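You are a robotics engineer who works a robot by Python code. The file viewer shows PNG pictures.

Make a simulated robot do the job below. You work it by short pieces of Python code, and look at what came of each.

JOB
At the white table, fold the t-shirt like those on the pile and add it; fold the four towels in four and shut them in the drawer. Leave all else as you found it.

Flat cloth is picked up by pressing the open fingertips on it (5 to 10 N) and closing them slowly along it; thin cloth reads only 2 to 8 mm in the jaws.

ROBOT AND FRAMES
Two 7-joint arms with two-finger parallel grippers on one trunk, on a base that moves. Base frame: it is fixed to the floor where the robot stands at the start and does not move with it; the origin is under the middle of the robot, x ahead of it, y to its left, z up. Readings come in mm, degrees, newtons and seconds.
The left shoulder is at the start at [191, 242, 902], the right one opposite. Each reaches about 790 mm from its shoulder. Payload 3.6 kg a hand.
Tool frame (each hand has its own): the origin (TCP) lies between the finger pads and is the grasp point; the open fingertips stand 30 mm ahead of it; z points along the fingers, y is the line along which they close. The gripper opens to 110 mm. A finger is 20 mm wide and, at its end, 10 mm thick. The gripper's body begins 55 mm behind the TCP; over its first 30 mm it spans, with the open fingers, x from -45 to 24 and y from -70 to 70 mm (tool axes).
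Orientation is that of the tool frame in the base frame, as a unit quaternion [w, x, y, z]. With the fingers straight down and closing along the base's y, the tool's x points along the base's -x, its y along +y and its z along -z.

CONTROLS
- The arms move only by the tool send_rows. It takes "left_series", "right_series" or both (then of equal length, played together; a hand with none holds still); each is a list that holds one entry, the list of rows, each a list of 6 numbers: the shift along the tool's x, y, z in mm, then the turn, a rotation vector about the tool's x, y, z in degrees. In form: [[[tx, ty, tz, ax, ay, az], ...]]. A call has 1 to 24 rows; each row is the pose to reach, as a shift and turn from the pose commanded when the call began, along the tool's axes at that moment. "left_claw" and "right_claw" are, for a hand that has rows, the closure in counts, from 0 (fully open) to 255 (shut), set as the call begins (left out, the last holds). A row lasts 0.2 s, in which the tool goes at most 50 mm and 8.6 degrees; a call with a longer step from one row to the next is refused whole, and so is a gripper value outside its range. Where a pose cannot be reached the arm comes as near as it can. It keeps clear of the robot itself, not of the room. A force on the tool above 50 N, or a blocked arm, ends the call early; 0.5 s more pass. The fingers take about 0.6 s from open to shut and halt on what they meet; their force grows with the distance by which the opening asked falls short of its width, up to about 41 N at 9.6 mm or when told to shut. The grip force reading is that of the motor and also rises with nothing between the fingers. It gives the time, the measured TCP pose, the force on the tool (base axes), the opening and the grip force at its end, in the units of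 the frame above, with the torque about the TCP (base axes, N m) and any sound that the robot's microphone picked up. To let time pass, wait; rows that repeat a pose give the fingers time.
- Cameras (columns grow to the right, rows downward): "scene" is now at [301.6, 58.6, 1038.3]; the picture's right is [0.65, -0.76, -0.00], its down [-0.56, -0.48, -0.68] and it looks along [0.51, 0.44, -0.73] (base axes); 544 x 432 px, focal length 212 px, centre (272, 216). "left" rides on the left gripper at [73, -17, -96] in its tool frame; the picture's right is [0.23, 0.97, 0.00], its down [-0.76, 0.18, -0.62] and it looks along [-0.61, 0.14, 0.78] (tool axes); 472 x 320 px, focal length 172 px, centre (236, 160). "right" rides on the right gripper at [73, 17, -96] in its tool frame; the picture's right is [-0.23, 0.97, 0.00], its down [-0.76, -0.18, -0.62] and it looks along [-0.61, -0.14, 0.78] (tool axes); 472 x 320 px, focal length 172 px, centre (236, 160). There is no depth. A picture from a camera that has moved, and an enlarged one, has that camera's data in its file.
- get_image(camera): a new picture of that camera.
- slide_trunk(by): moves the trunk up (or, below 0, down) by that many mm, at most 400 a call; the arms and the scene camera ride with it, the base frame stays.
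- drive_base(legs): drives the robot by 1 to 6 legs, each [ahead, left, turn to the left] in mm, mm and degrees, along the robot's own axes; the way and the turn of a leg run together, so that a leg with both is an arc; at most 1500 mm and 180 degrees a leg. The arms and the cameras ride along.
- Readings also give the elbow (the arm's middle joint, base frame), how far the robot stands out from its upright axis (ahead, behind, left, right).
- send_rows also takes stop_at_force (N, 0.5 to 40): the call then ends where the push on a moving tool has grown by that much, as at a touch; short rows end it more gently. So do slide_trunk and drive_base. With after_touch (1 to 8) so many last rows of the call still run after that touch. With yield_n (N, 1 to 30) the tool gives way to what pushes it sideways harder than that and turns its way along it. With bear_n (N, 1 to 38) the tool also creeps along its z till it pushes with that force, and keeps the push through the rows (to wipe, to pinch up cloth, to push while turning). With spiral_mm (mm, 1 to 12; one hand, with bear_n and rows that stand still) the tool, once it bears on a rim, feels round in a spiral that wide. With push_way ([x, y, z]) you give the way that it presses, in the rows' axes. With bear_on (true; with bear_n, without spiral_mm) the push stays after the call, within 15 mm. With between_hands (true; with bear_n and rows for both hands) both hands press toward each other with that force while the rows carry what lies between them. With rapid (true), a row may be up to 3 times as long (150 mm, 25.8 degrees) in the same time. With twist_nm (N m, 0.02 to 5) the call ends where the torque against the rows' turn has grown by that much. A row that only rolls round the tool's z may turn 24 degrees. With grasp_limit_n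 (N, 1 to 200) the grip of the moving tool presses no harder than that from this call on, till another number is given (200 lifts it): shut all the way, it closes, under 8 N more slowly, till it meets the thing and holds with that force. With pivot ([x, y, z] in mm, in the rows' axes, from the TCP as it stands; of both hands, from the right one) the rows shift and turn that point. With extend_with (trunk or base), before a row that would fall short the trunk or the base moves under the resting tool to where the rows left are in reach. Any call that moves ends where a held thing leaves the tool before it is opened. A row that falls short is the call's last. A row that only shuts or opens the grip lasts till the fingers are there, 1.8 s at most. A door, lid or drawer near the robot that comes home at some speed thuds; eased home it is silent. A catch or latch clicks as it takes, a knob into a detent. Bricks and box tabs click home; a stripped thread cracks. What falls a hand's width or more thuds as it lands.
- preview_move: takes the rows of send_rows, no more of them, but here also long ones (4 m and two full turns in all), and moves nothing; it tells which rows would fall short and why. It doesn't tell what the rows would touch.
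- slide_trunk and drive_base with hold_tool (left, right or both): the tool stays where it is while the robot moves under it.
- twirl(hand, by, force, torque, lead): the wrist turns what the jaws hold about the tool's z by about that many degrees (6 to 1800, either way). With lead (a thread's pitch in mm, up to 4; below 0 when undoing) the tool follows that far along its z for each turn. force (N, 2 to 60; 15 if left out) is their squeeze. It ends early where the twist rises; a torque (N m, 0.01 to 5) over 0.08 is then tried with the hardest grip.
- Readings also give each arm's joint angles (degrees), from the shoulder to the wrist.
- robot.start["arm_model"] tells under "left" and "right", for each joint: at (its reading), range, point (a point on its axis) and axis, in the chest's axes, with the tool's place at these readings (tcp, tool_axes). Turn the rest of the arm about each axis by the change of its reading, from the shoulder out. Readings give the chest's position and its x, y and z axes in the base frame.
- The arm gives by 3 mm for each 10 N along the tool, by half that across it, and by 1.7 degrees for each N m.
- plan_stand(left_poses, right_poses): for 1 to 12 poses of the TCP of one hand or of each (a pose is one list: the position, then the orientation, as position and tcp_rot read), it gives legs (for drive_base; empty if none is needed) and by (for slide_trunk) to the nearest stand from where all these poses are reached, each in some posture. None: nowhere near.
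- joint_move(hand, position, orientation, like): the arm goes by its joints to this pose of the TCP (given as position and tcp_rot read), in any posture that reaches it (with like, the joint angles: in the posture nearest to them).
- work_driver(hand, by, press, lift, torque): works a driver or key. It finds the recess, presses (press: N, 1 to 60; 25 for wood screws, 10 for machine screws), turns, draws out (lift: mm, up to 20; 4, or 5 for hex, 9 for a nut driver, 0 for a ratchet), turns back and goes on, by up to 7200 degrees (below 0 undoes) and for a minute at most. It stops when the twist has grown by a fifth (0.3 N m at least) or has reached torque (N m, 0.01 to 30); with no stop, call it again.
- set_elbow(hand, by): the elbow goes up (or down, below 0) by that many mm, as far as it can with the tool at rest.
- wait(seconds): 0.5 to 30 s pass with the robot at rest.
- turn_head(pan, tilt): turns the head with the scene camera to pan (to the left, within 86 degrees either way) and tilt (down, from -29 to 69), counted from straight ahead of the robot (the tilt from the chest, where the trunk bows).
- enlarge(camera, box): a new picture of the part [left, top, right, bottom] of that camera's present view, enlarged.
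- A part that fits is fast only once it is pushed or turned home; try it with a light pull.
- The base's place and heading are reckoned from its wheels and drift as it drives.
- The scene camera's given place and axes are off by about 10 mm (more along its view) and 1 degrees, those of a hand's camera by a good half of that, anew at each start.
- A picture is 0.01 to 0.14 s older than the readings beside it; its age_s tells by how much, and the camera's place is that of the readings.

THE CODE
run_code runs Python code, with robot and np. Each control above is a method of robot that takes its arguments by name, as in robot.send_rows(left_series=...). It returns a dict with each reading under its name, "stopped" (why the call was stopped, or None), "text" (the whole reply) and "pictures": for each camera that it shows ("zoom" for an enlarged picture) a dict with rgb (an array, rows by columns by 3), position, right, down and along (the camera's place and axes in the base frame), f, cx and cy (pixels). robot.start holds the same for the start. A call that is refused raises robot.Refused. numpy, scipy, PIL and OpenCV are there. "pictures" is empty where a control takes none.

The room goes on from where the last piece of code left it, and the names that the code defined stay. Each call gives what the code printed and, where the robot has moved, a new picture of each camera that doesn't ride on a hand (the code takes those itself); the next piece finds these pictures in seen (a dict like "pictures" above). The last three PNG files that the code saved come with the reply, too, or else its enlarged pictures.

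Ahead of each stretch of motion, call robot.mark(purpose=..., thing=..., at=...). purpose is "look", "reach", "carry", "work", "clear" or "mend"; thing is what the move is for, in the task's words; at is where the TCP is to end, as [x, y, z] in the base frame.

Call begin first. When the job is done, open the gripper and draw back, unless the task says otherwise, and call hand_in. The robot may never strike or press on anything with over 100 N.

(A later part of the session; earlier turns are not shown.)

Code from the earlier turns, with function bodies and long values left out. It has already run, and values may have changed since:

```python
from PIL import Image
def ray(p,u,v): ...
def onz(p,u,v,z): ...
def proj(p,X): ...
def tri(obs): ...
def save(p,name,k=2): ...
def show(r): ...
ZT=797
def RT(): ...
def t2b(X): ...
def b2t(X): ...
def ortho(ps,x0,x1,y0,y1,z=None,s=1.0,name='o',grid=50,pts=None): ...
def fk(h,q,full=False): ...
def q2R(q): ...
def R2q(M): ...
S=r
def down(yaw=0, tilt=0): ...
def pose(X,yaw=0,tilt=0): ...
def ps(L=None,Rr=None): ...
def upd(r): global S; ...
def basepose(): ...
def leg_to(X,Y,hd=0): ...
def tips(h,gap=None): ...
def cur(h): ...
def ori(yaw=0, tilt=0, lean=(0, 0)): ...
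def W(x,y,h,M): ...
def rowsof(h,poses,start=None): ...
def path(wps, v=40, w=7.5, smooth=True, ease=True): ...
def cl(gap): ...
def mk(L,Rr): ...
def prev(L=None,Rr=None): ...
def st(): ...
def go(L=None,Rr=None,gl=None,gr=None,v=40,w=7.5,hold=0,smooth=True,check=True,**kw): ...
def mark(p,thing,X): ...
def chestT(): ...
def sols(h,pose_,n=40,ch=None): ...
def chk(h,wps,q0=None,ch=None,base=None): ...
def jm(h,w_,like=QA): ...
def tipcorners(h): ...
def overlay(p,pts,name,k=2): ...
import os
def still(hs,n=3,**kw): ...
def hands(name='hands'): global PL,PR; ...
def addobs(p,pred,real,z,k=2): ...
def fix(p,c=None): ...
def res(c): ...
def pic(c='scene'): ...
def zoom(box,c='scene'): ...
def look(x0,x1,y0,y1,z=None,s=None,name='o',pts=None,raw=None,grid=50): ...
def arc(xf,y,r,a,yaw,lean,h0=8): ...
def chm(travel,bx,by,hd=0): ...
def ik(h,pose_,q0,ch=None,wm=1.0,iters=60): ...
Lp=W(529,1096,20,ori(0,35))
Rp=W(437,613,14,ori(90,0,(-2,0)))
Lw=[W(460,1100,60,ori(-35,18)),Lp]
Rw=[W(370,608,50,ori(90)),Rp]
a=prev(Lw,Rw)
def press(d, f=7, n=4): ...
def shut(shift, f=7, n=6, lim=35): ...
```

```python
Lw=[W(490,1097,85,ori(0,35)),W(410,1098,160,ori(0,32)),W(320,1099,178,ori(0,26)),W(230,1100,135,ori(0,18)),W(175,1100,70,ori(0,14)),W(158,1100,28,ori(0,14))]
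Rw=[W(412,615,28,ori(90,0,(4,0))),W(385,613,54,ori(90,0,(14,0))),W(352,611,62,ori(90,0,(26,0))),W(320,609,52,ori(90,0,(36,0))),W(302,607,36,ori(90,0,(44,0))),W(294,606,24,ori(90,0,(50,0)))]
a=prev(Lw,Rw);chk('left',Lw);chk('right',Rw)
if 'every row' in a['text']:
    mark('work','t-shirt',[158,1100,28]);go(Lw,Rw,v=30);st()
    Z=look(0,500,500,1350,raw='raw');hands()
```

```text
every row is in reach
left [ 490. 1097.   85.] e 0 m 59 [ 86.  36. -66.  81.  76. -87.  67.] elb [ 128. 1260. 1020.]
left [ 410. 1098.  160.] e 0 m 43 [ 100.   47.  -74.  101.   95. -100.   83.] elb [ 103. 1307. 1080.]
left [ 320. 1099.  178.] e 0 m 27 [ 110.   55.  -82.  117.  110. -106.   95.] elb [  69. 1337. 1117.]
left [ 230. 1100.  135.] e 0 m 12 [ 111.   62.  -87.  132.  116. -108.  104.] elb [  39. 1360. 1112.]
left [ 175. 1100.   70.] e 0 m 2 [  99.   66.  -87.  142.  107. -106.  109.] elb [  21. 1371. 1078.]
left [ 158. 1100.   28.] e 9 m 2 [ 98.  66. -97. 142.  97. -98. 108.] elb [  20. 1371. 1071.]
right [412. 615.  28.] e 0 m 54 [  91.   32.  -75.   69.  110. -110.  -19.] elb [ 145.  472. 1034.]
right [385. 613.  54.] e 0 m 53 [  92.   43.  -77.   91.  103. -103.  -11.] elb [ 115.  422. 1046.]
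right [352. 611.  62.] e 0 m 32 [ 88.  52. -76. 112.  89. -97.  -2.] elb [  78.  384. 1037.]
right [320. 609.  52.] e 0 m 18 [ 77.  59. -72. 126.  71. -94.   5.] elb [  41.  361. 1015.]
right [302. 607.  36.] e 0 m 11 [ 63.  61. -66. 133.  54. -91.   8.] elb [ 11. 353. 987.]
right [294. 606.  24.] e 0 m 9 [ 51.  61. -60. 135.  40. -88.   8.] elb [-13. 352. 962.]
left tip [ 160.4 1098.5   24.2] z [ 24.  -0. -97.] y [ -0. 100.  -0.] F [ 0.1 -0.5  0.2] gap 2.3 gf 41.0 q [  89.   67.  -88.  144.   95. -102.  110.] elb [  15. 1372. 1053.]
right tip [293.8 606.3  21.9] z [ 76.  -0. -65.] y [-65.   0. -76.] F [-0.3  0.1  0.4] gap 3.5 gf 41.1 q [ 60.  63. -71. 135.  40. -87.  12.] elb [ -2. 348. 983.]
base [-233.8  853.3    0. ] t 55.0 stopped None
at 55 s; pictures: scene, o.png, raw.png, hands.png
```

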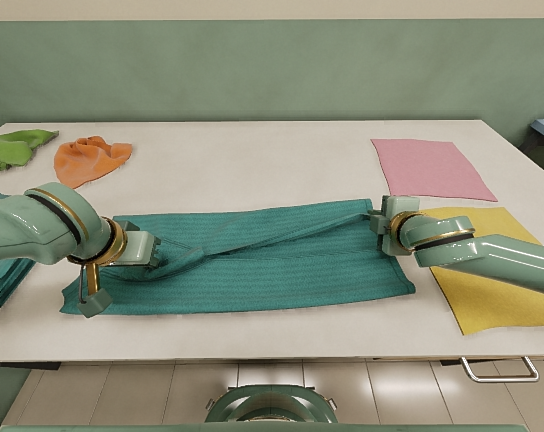

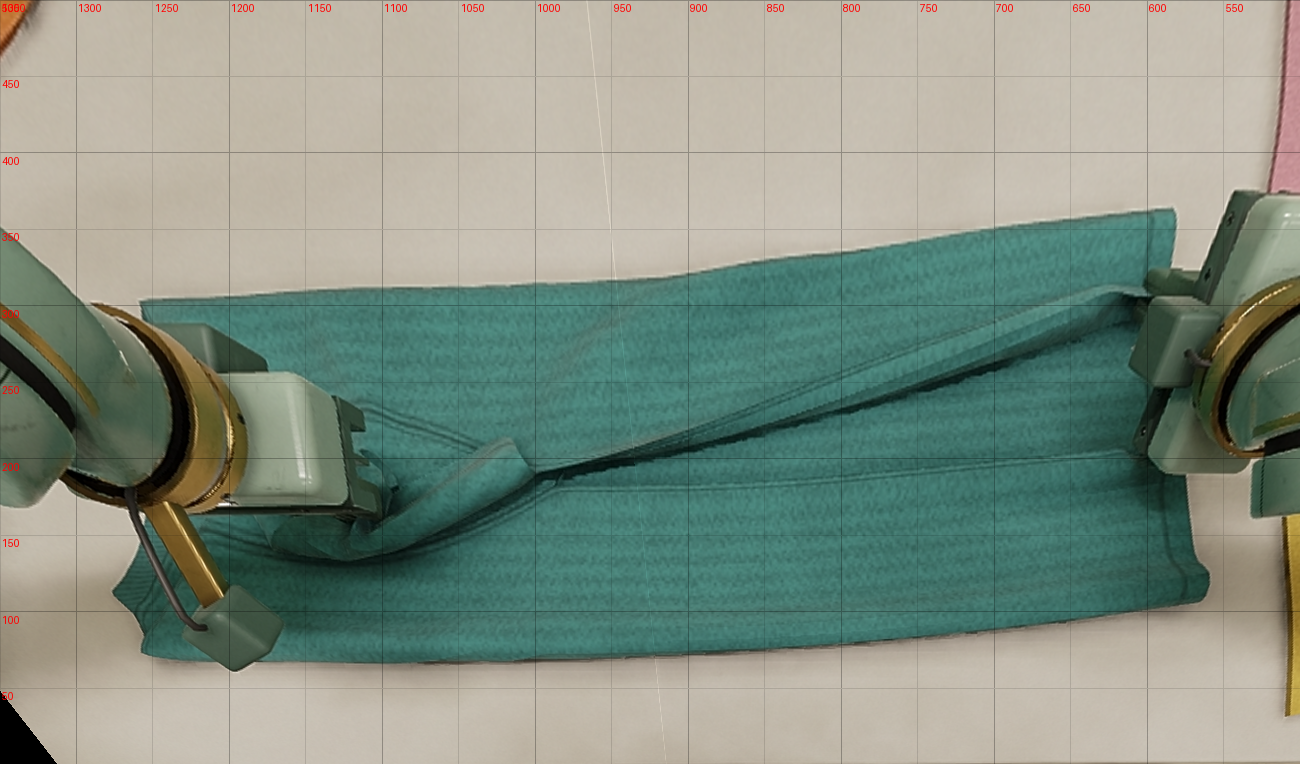

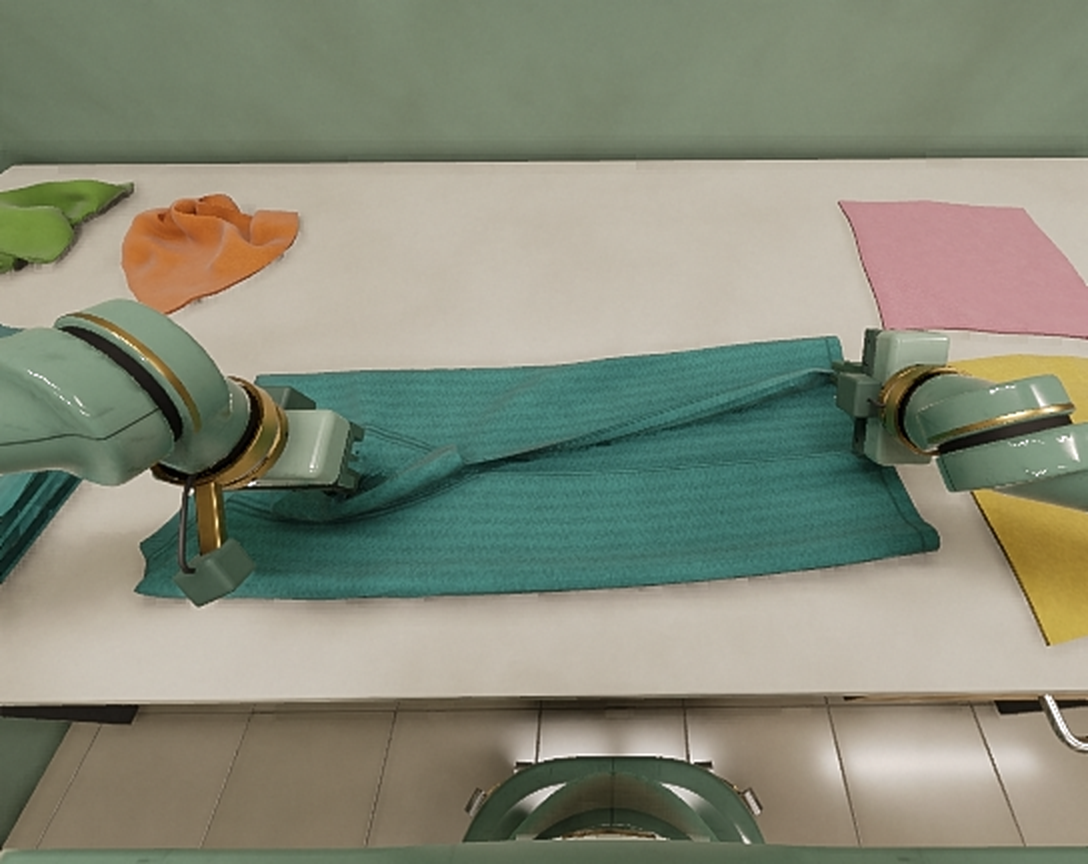

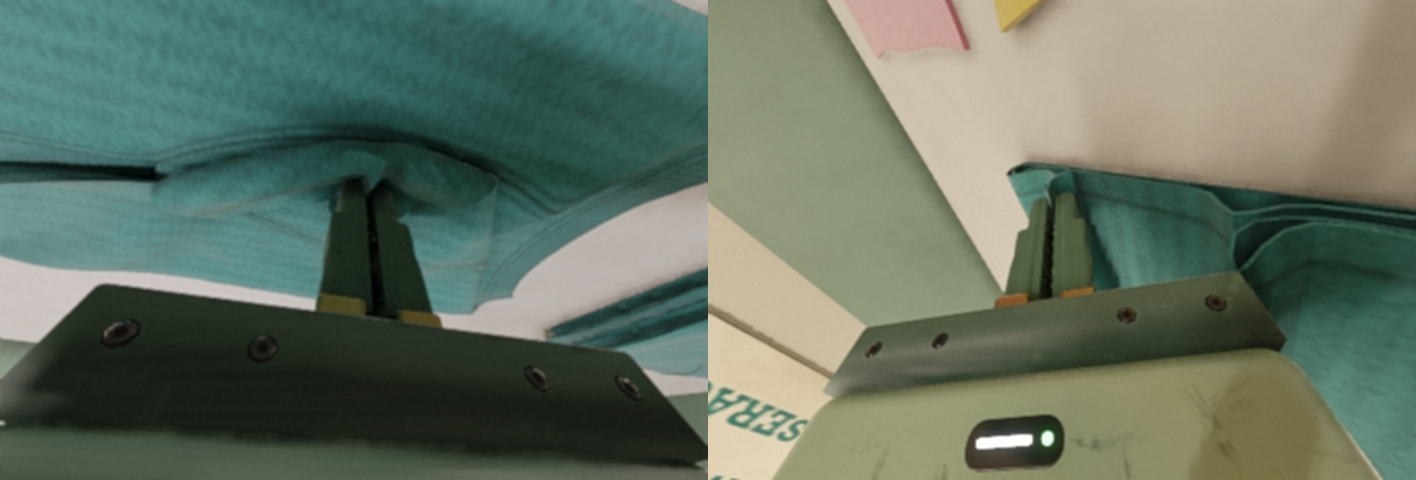

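```python
Lw=[W(205,1100,90,ori(0,16)),W(280,1100,145,ori(0,22)),W(235,1100,90,ori(0,22)),W(205,1100,28,ori(0,22))]
a=prev(Lw,None)
if 'every row' in a['text']:
    mark('mend','t-shirt',[205,1100,28]);go(Lw,None,v=30);st()
    Z=look(0,500,500,1350,raw='raw');hands()
```

```text
every row is in reach
left tip [ 203.1 1100.4   27.8] z [ 38.  -0. -93.] y [ -0. 100.  -1.] F [ 0.2 -0.6  0.3] gap 2.3 gf 41.2 q [ 86.  66. -85. 141.  85. -99. 107.] elb [  15. 1371. 1046.]
right tip [293.9 606.3  22. ] z [ 76.  -0. -65.] y [-65.   0. -76.] F [-0.4  0.2  0.6] gap 3.5 gf 40.7 q [ 60.  63. -71. 135.  40. -87.  12.] elb [ -2. 348. 983.]
base [-233.8  853.3    0. ] t 57.8 stopped None
at 58 s; pictures: scene, o.png, raw.png, hands.png
```

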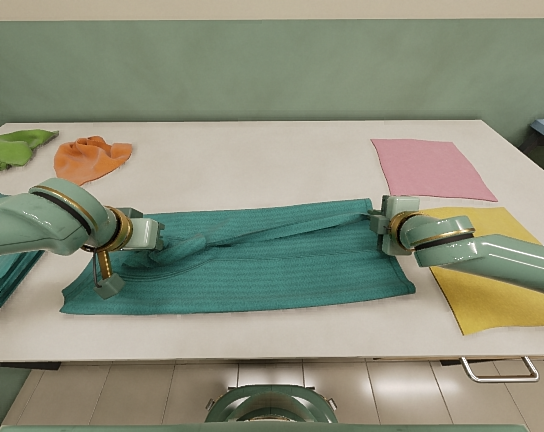

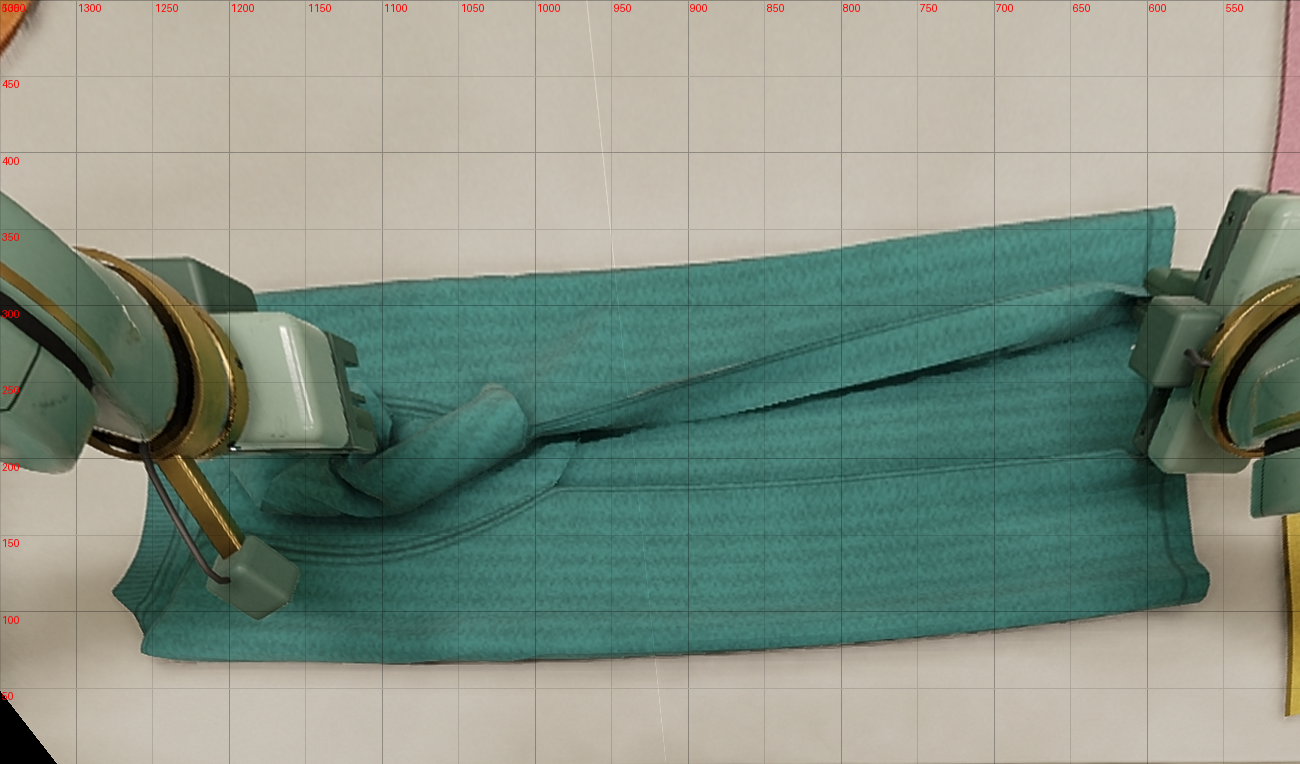

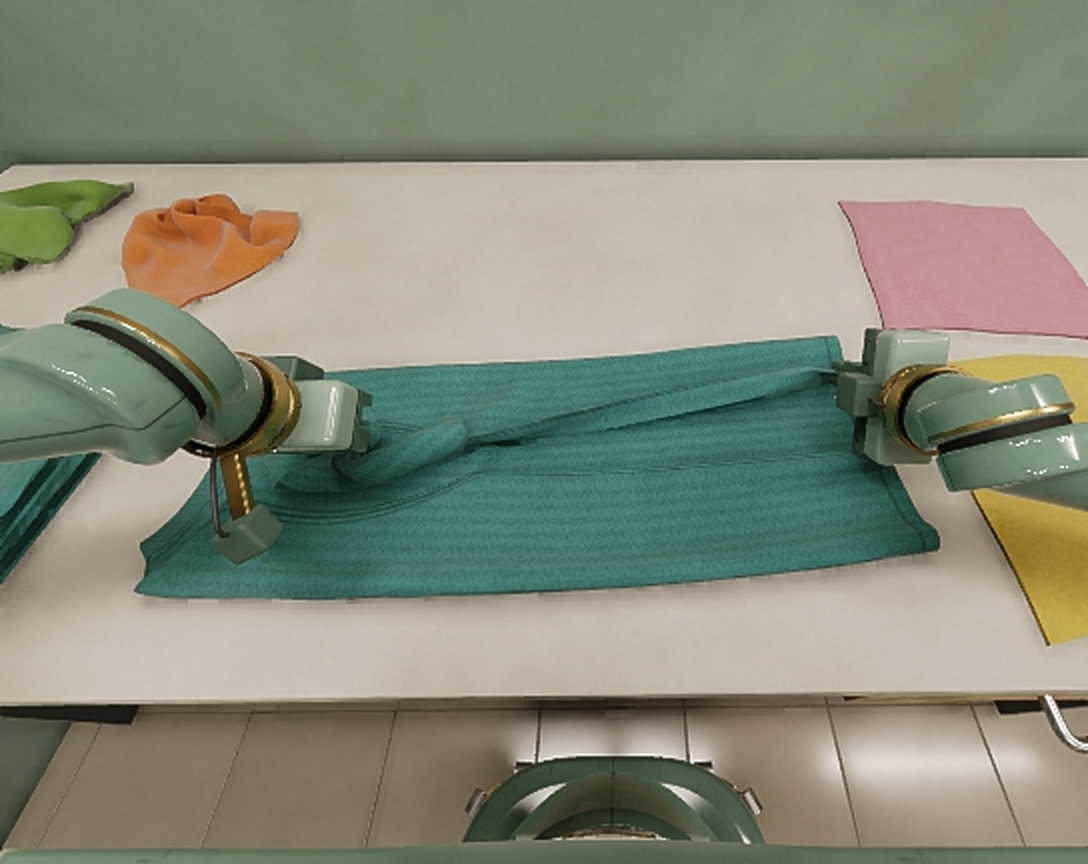

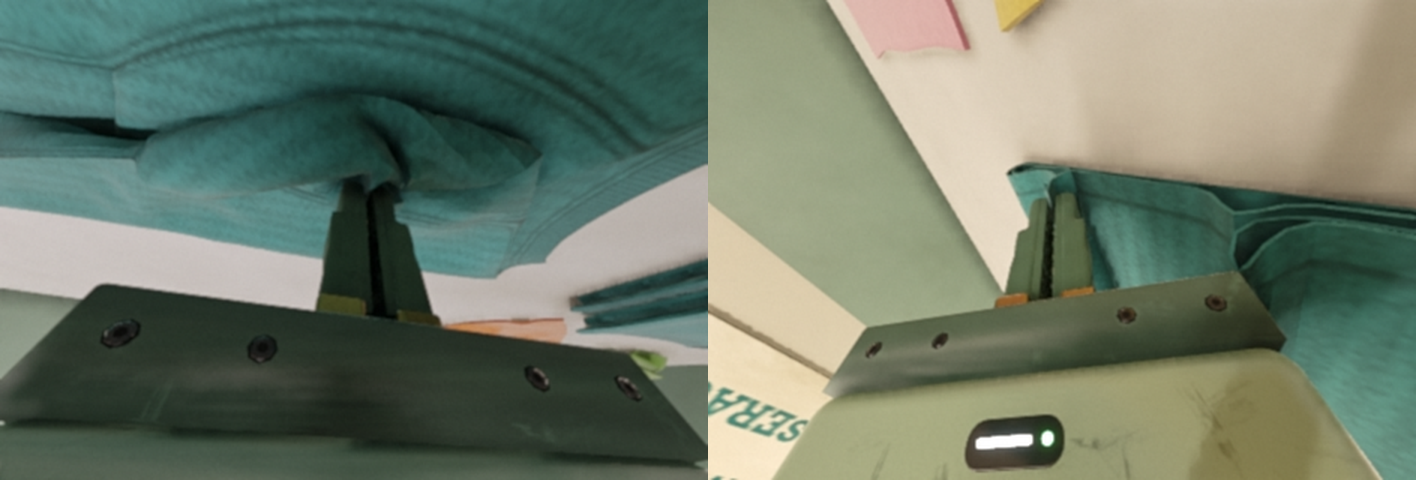

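```python
mark('work','t-shirt',[175,1100,26]);go(W(175,1100,26,ori(0,14)),W(290,606,24,ori(90,0,(50,0))),v=20)
mark('clear','t-shirt',[250,606,55])
go([W(176,1100,28,ori(0,13)),W(185,1100,48,ori(0,10))],[W(288,606,27,ori(90,0,(50,0))),W(255,606,52,ori(90,0,(42,0)))],gl=26,gr=24,v=10);st()
Z=look(0,500,500,1350,raw='raw');hands()
```

```text
left tip [ 185.7 1099.9   47.6] z [ 17.   0. -98.] y [  0. 100.   0.] F [ 0.1 -0.3  0. ] gap 25.3 gf 0.0 q [  93.   64.  -84.  137.  107. -106.  106.] elb [  31. 1365. 1063.]
right tip [255.1 605.8  51.9] z [ 67.  -0. -74.] y [-74.   0. -67.] F [-0.4 -0.1  0.4] gap 24.6 gf 0.1 q [ 65.  66. -67. 143.  59. -98.  15.] elb [  -4.  339. 1005.]
base [-233.8  853.3    0. ] t 60.5 stopped None
at 61 s; pictures: scene, o.png, raw.png, hands.png
```

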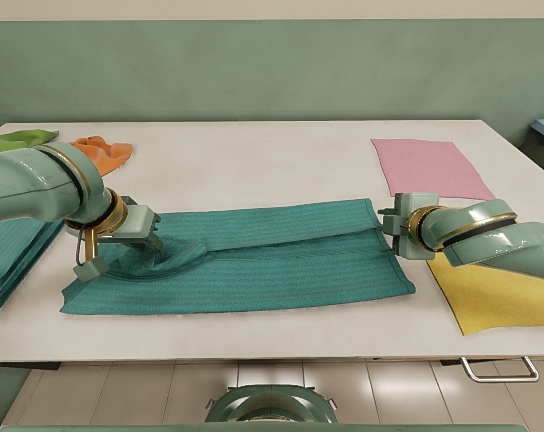

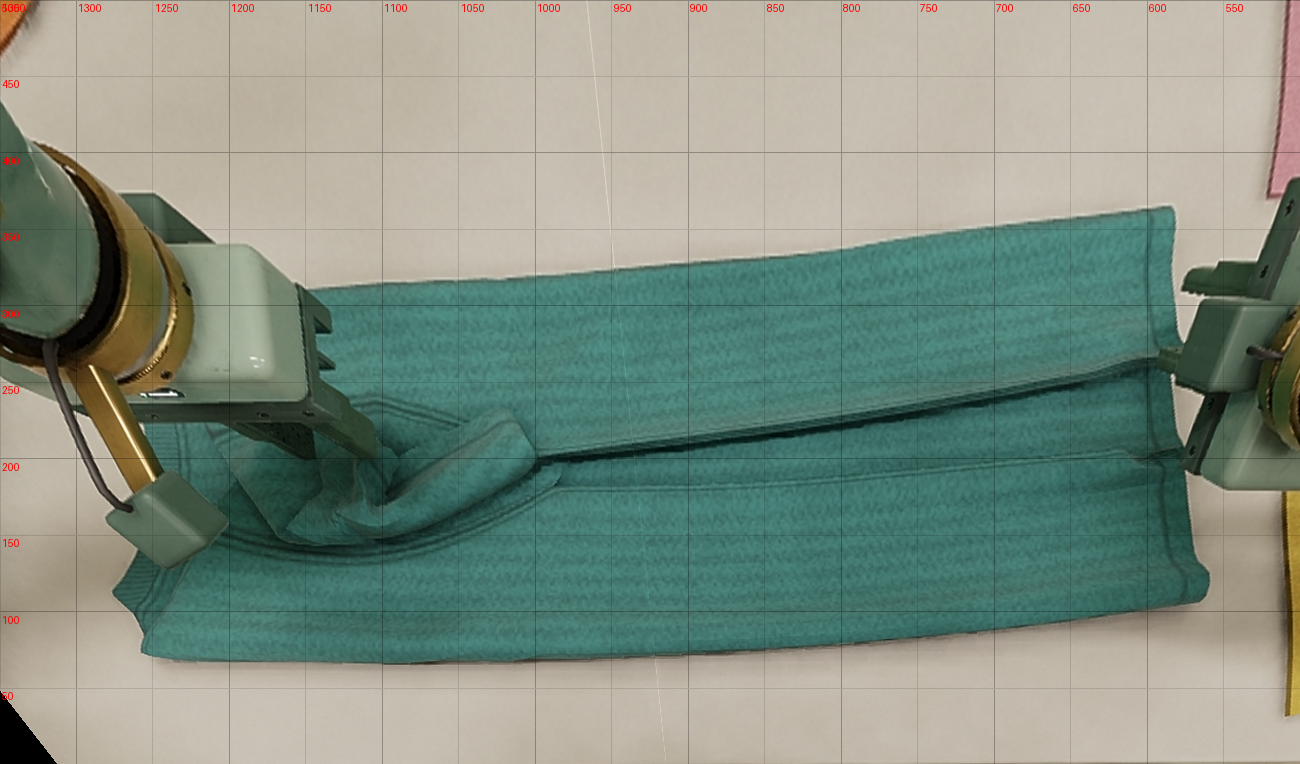

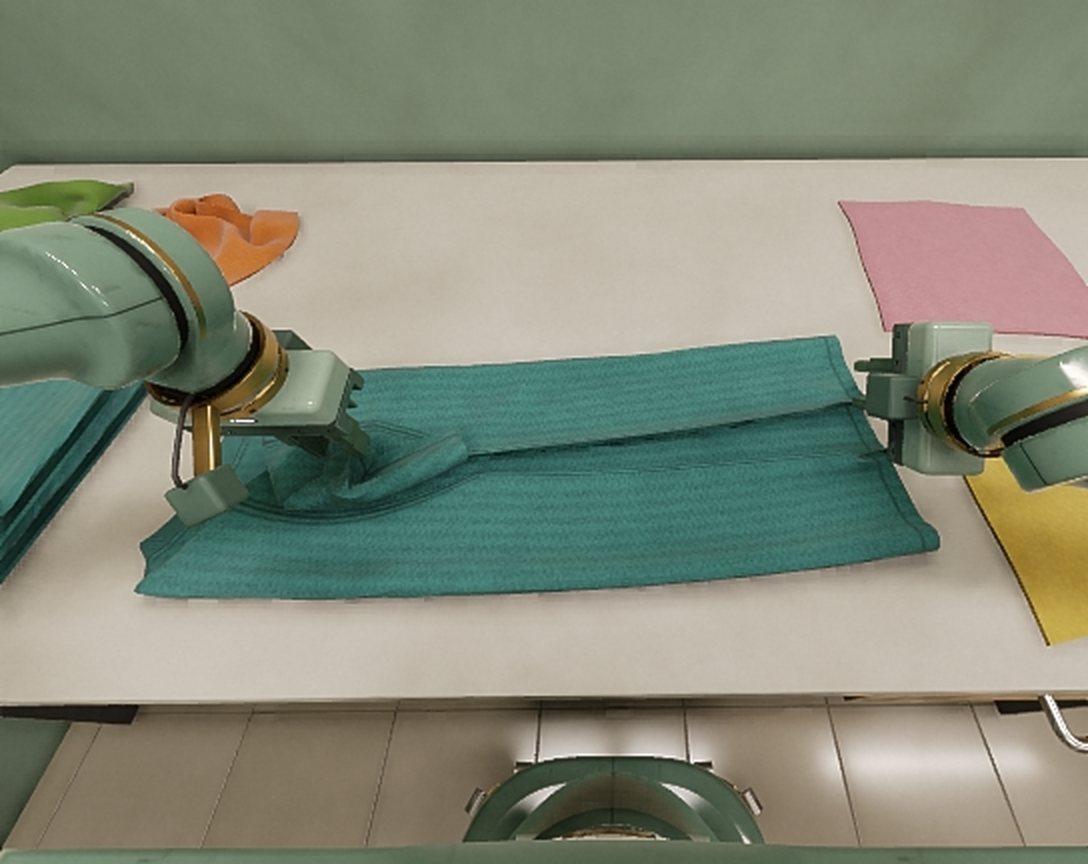

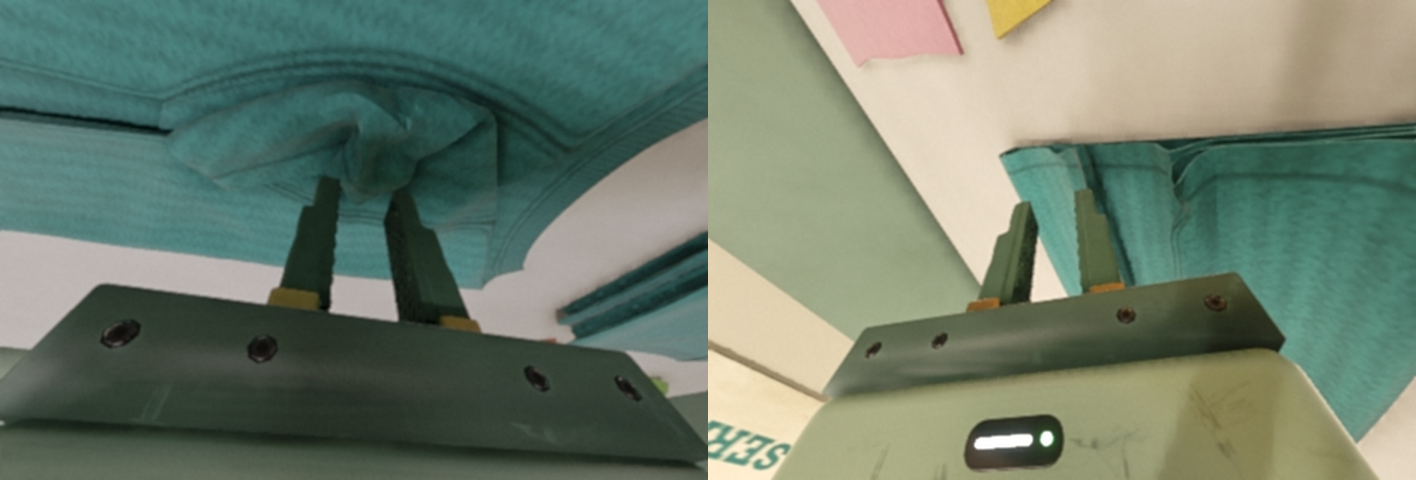

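```python
Lw=[W(225,1098,42,ori(0,4)),W(236,1098,19,ori(0,-2)),W(170,1098,18,ori(0,-12)),W(108,1098,19,ori(0,-22)),W(85,1090,60,ori(0,-26))]
Rw=[W(280,600,65,ori(75,0,(30,0))),W(295,598,70,ori(65,0,(22,0))),W(310,596,70,ori(45,0,(12,0))),W(322,594,65,ori(25,0,(4,0))),W(330,592,60,ori(5))]
a=prev(Lw,Rw)
if 'every row' in a['text']:
    mark('work','t-shirt',[85,1090,60]);go(Lw,Rw,v=22,gl=36,gr=40);st()
    Z=look(0,500,500,1350,raw='raw');hands()
```

```text
every row is in reach
left tip [  84.5 1090.    61.2] z [-44.  -0. -90.] y [  0. 100.  -0.] F [-0.  -0.6  0. ] gap 35.4 gf 0.1 q [ 101.   59.  -94.  129.  148. -116.  109.] elb [  56. 1350. 1081.]
right tip [330.6 592.5  59.7] z [  -0.   -1. -100.] y [ -9. 100.  -1.] F [-0.5  0.3  0.4] gap 40.5 gf 0.0 q [  93.   46.  -77.   92.  122. -118.   80.] elb [ 108.  411. 1054.]
base [-233.8  853.3    0. ] t 64.0 stopped None
at 64 s; pictures: scene, o.png, raw.png, hands.png
```

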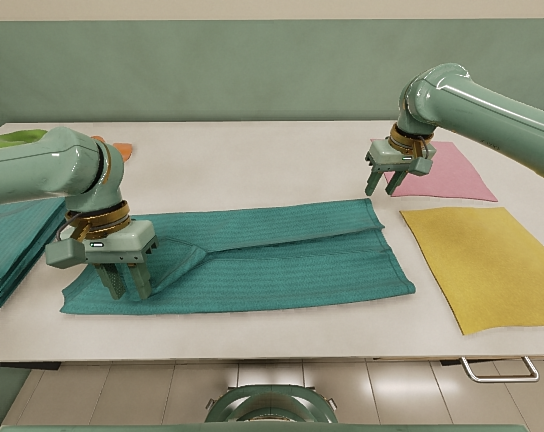

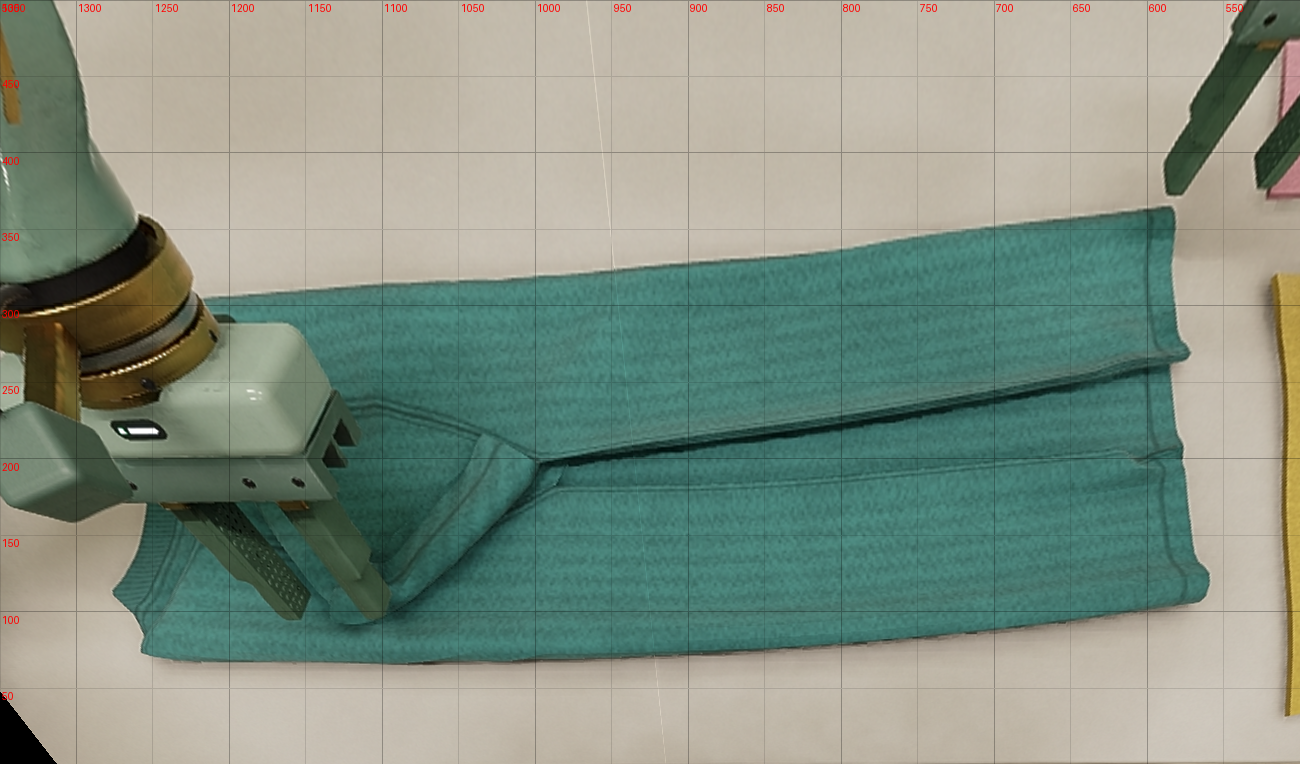

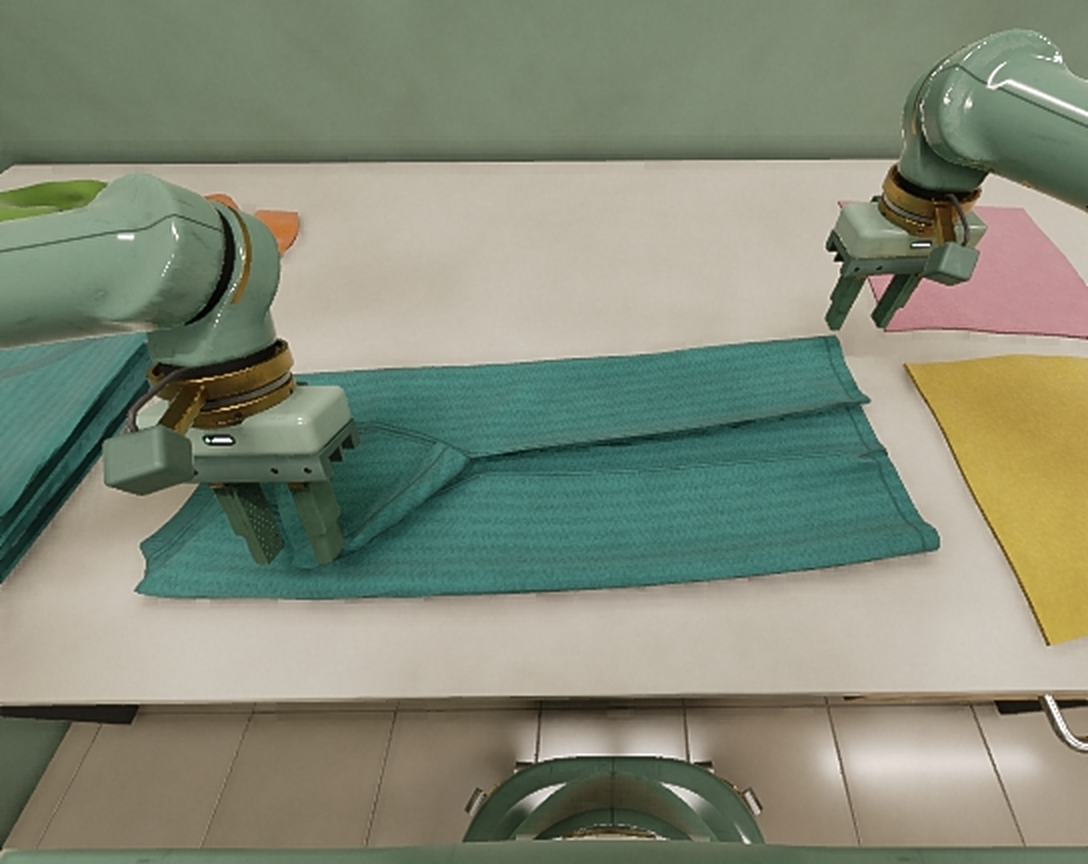

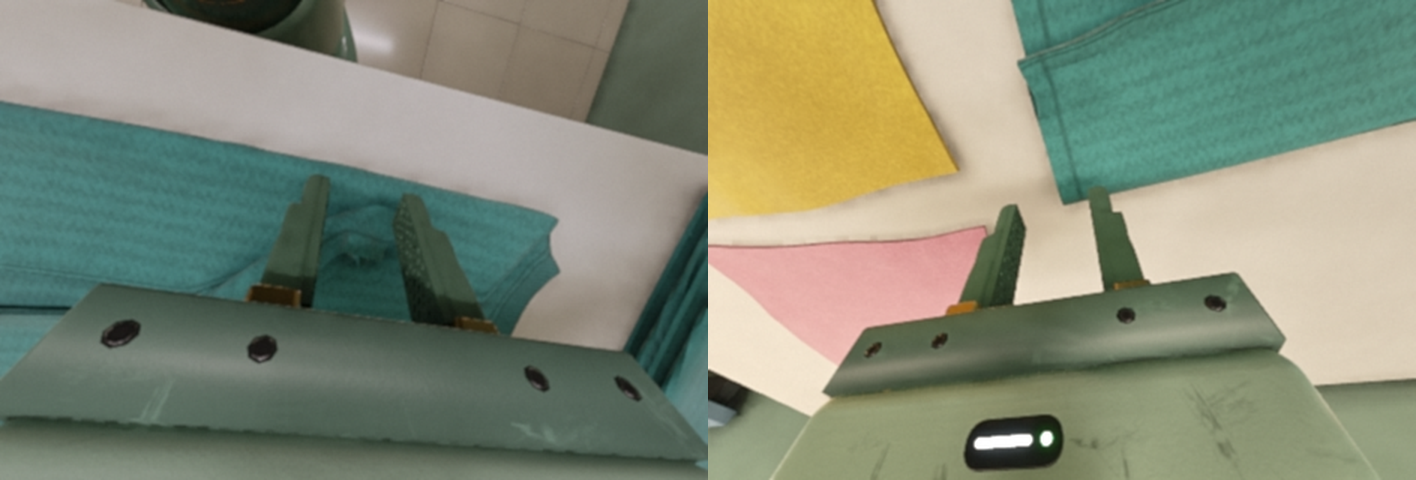

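```python
Lp=W(128,586,22,ori(4.3,0,(0,5)));Rp=W(341,601,22,ori(4.3,0,(0,5)))
ch=chestT();ch2=(ch[0]+[0,345,0],ch[1])
chk('left',[Lp]);chk('right',[Rp])
chk('left',[W(85,1115,180,ori(4,0,(0,-20))),W(83,1210,35,ori(4,0,(0,-35)))],ch=ch2);chk('right',[W(300,1128,180,ori(4,0,(0,-20))),W(297,1224,35,ori(4,0,(0,-35)))],ch=ch2)
Lw=[W(160,1105,50,ori(-20,-10)),W(175,1090,17,ori(-35,-4)),W(122,1015,16,ori(-35,-8)),W(110,950,60,ori(-25,-6)),W(125,680,65,ori(0,0,(0,3))),Lp]
Rw=[cur('right')]*4+[W(338,598,45,ori(4.3,0,(0,4))),Rp]
a=prev(Lw,Rw)
if 'every row' in a['text']:
    mark('reach','t-shirt',[128,586,22]);go(Lw,Rw,v=35,gl=40,gr=40);st()
    Z=look(0,500,500,1350,raw='raw');hands()
```

```text
left [128. 586.  22.] e 75 m 2 [ 92. -21. -90.  78. 108. -99. 133.] elb [ 146.  959. 1033.]
right [341. 601.  22.] e 0 m 47 [  90.   45.  -78.   88.  117. -106.   71.] elb [ 106.  413. 1038.]
left [  85. 1115.  180.] e 0 m 22 [125.  10. -88. 122. 125. -77. 138.] elb [ 161. 1469. 1206.]
left [  83. 1210.   35.] e 1 m 2 [ 75.  40. -81. 142.  85. -78. 124.] elb [  97. 1622.  970.]
right [ 300. 1128.  180.] e 0 m 12 [ 127.    7. -105.   78.  152. -127.  108.] elb [ 163.  949. 1206.]
right [ 297. 1224.   35.] e 4 m 2 [  94.  -21.  -91.   44.  134. -157.  126.] elb [ 148. 1098. 1042.]
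left hand would fall short: row 6 (row 6: joint 2 at its end (1 is at the shoulder); short by 93.0 mm and 4.0 degrees; no clear posture reaches the last pose from here; it does with the base 0.0 mm ahead and -100.0 to the left; it does with the tool turned by [-28.0, -10.0, 0.0] degrees about the base axes; with extend_with the robot looks for a place from which the rows are in reach)
at 64 s; pictures: scene
```

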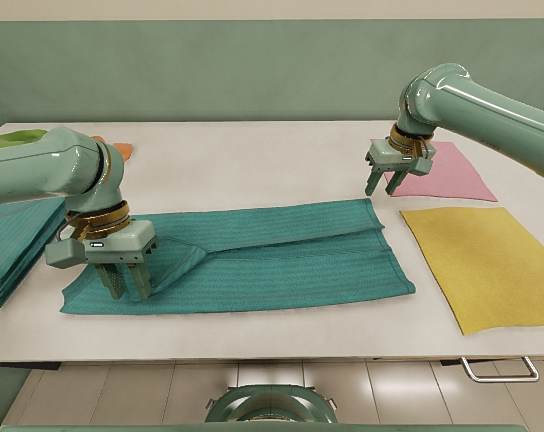

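```python
Lw=[W(160,1105,50,ori(-20,-10)),W(175,1090,17,ori(-35,-4)),W(122,1015,16,ori(-35,-8)),W(112,950,55,ori(-25,-6)),W(126,716,55,ori(4.3,0,(0,4)))]
a=prev(Lw,None)
if 'every row' in a['text']:
    mark('work','t-shirt',[126,716,55]);go(Lw,None,v=35,gl=40)
    mark('reach','t-shirt',[128,586,22])
    r=upd(robot.drive_base(legs=[leg_to(-234,725)],hold_tool='right'));st()
    Z=look(0,500,500,1350,raw='raw');hands()
```

```text
every row is in reach
left tip [127.7 591.4  53.1] z [  -0.    7. -100.] y [-8. 99.  7.] F [-0.  -0.4  0. ] gap 40.5 gf 0.2 q [ 107.  -16.  -96.   88.  127. -105.  141.] elb [ 163.  861. 1103.]
right tip [330.6 596.1  60.2] z [  -0.   -1. -100.] y [ -9. 100.  -1.] F [-0.5  0.2  0. ] gap 40.5 gf 0.1 q [  97.   29.  -82.   89.  122. -116.   93.] elb [ 159.  365. 1061.]
base [-234.4  730.3    0.1] t 71.4 stopped None
at 71 s; pictures: scene, o.png, raw.png, hands.png
```

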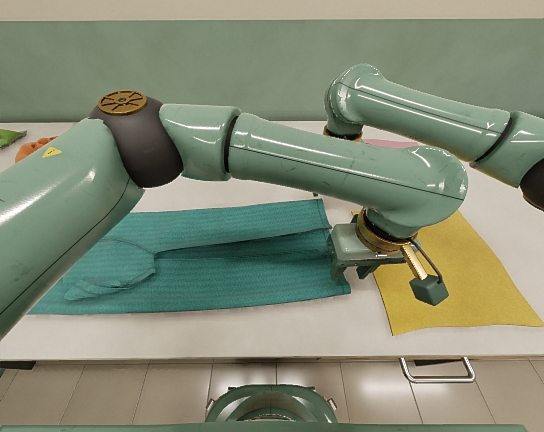

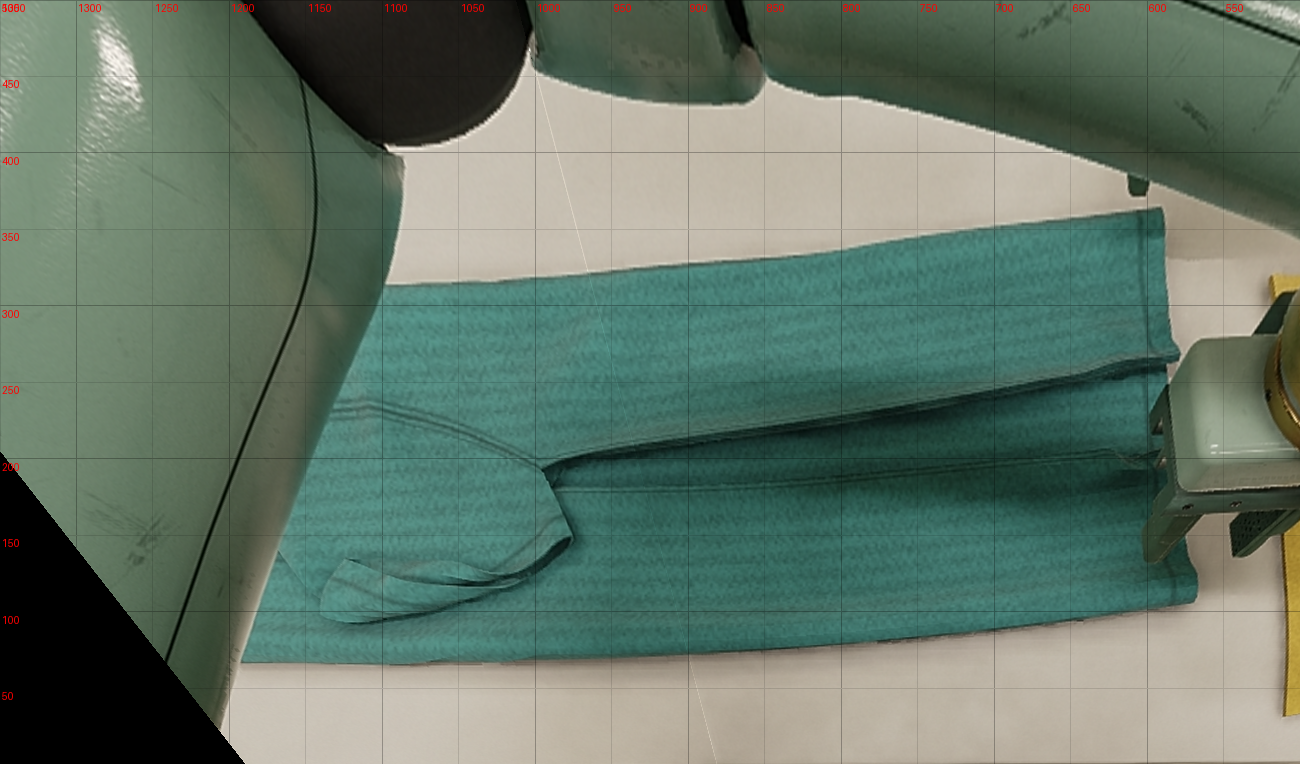

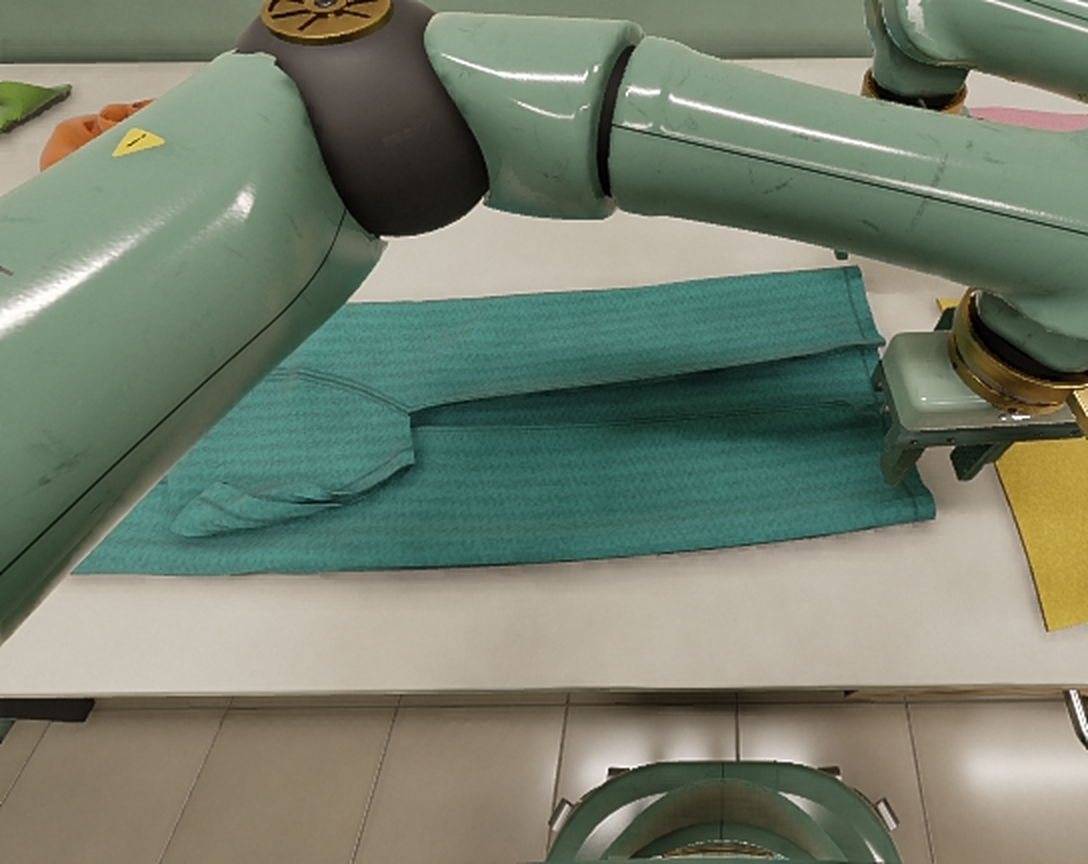

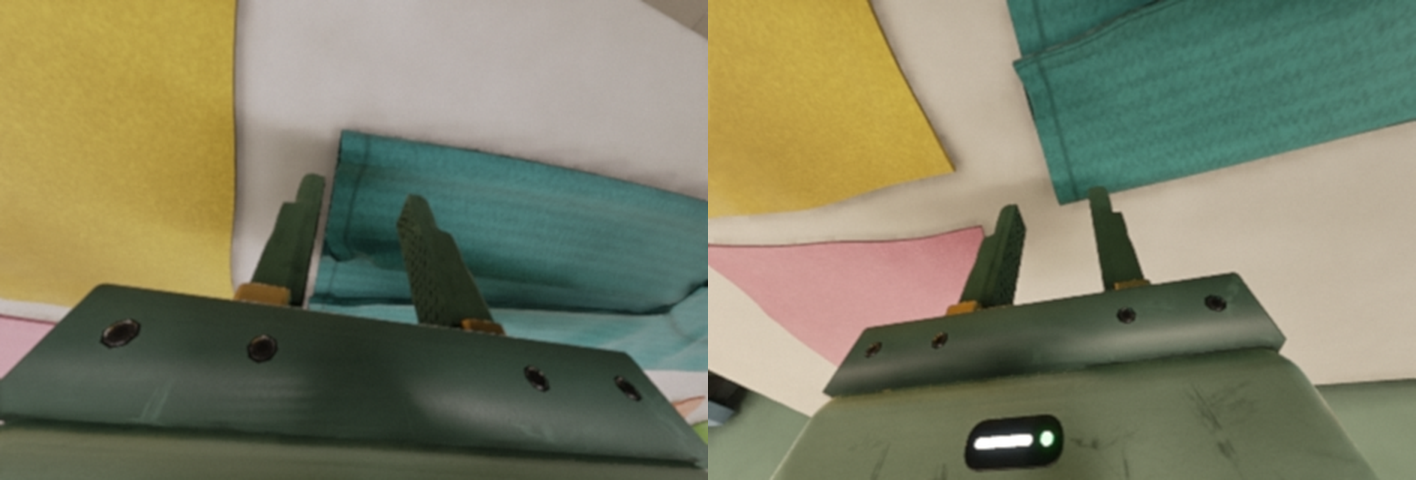

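```python
def hortho(cl_=None,cr_=None,z=5,half=80,name='ho'):
    ims=[]
    for c,cen in(('left',cl_),('right',cr_)):
        if cen is None: continue
        p=pic(c);ortho(p,cen[0]-half,cen[0]+half,cen[1]-half,cen[1]+half,z=ZT+z,s=320/half,name='/tmp/_h',grid=20 if half<=100 else 50);ims.append(Image.open('/tmp/_h.png').copy())
    im=Image.new('RGB',(640*len(ims),640))
    for i,a in enumerate(ims): im.paste(a,(640*i,0))
    im.save(name+'.png')
hortho((140,590),(330,600),z=6)
```

```text
at 71 s; pictures: _h.png, ho.png
```

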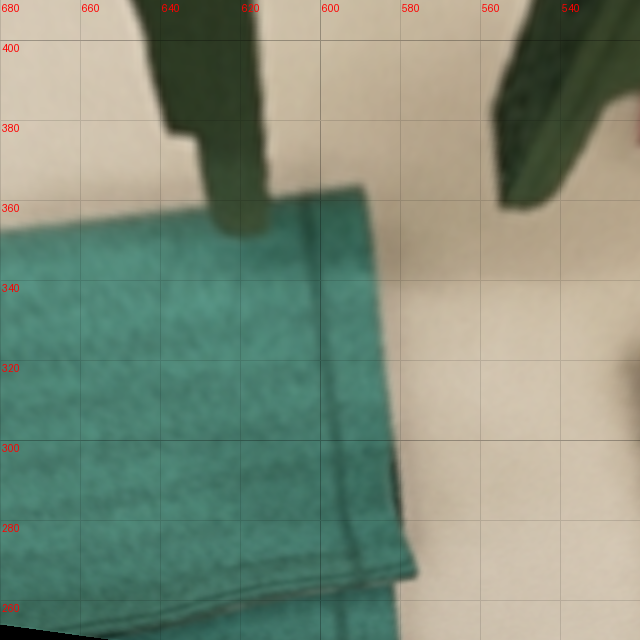

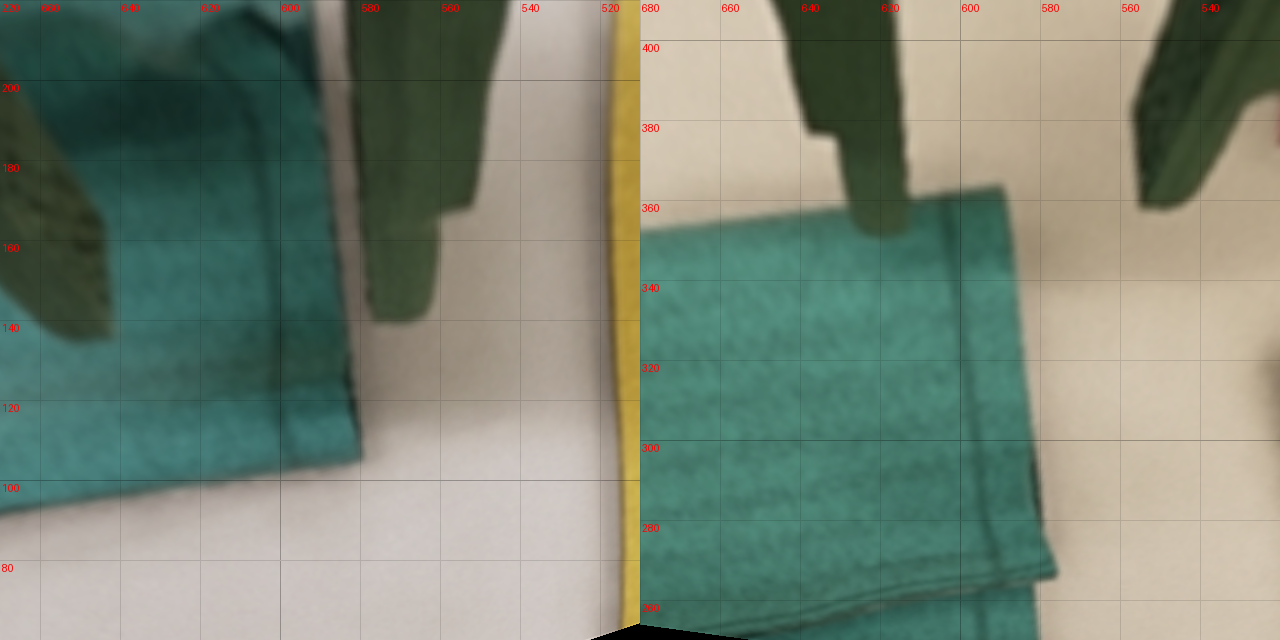

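```python
def hortho(cl_=None,cr_=None,z=5,half=80,name='ho'):
    ims=[]
    for c,cen in(('left',cl_),('right',cr_)):
        if cen is None: continue
        p=pic(c);ortho(p,cen[0]-half,cen[0]+half,cen[1]-half,cen[1]+half,z=ZT+z,s=320/half,name='_h',grid=20 if half<=100 else 50);ims.append(Image.open('_h.png').copy());os.remove('_h.png')
    im=Image.new('RGB',(640*len(ims),640))
    for i,a in enumerate(ims): im.paste(a,(640*i,0))
    im.save(name+'.png')
ZHL=zoom([180,95,300,175],'left');overlay(ZHL,{k:v for k,v in tipcorners('left').items() if k[2]==0},'zl')
ZHR=zoom([172,95,292,175],'right');overlay(ZHR,{k:v for k,v in tipcorners('right').items() if k[2]==0},'zr')
TCL=tipcorners('left');TCR=tipcorners('right')
```

```text
at 71 s; pictures: zl.png, zr.png
```

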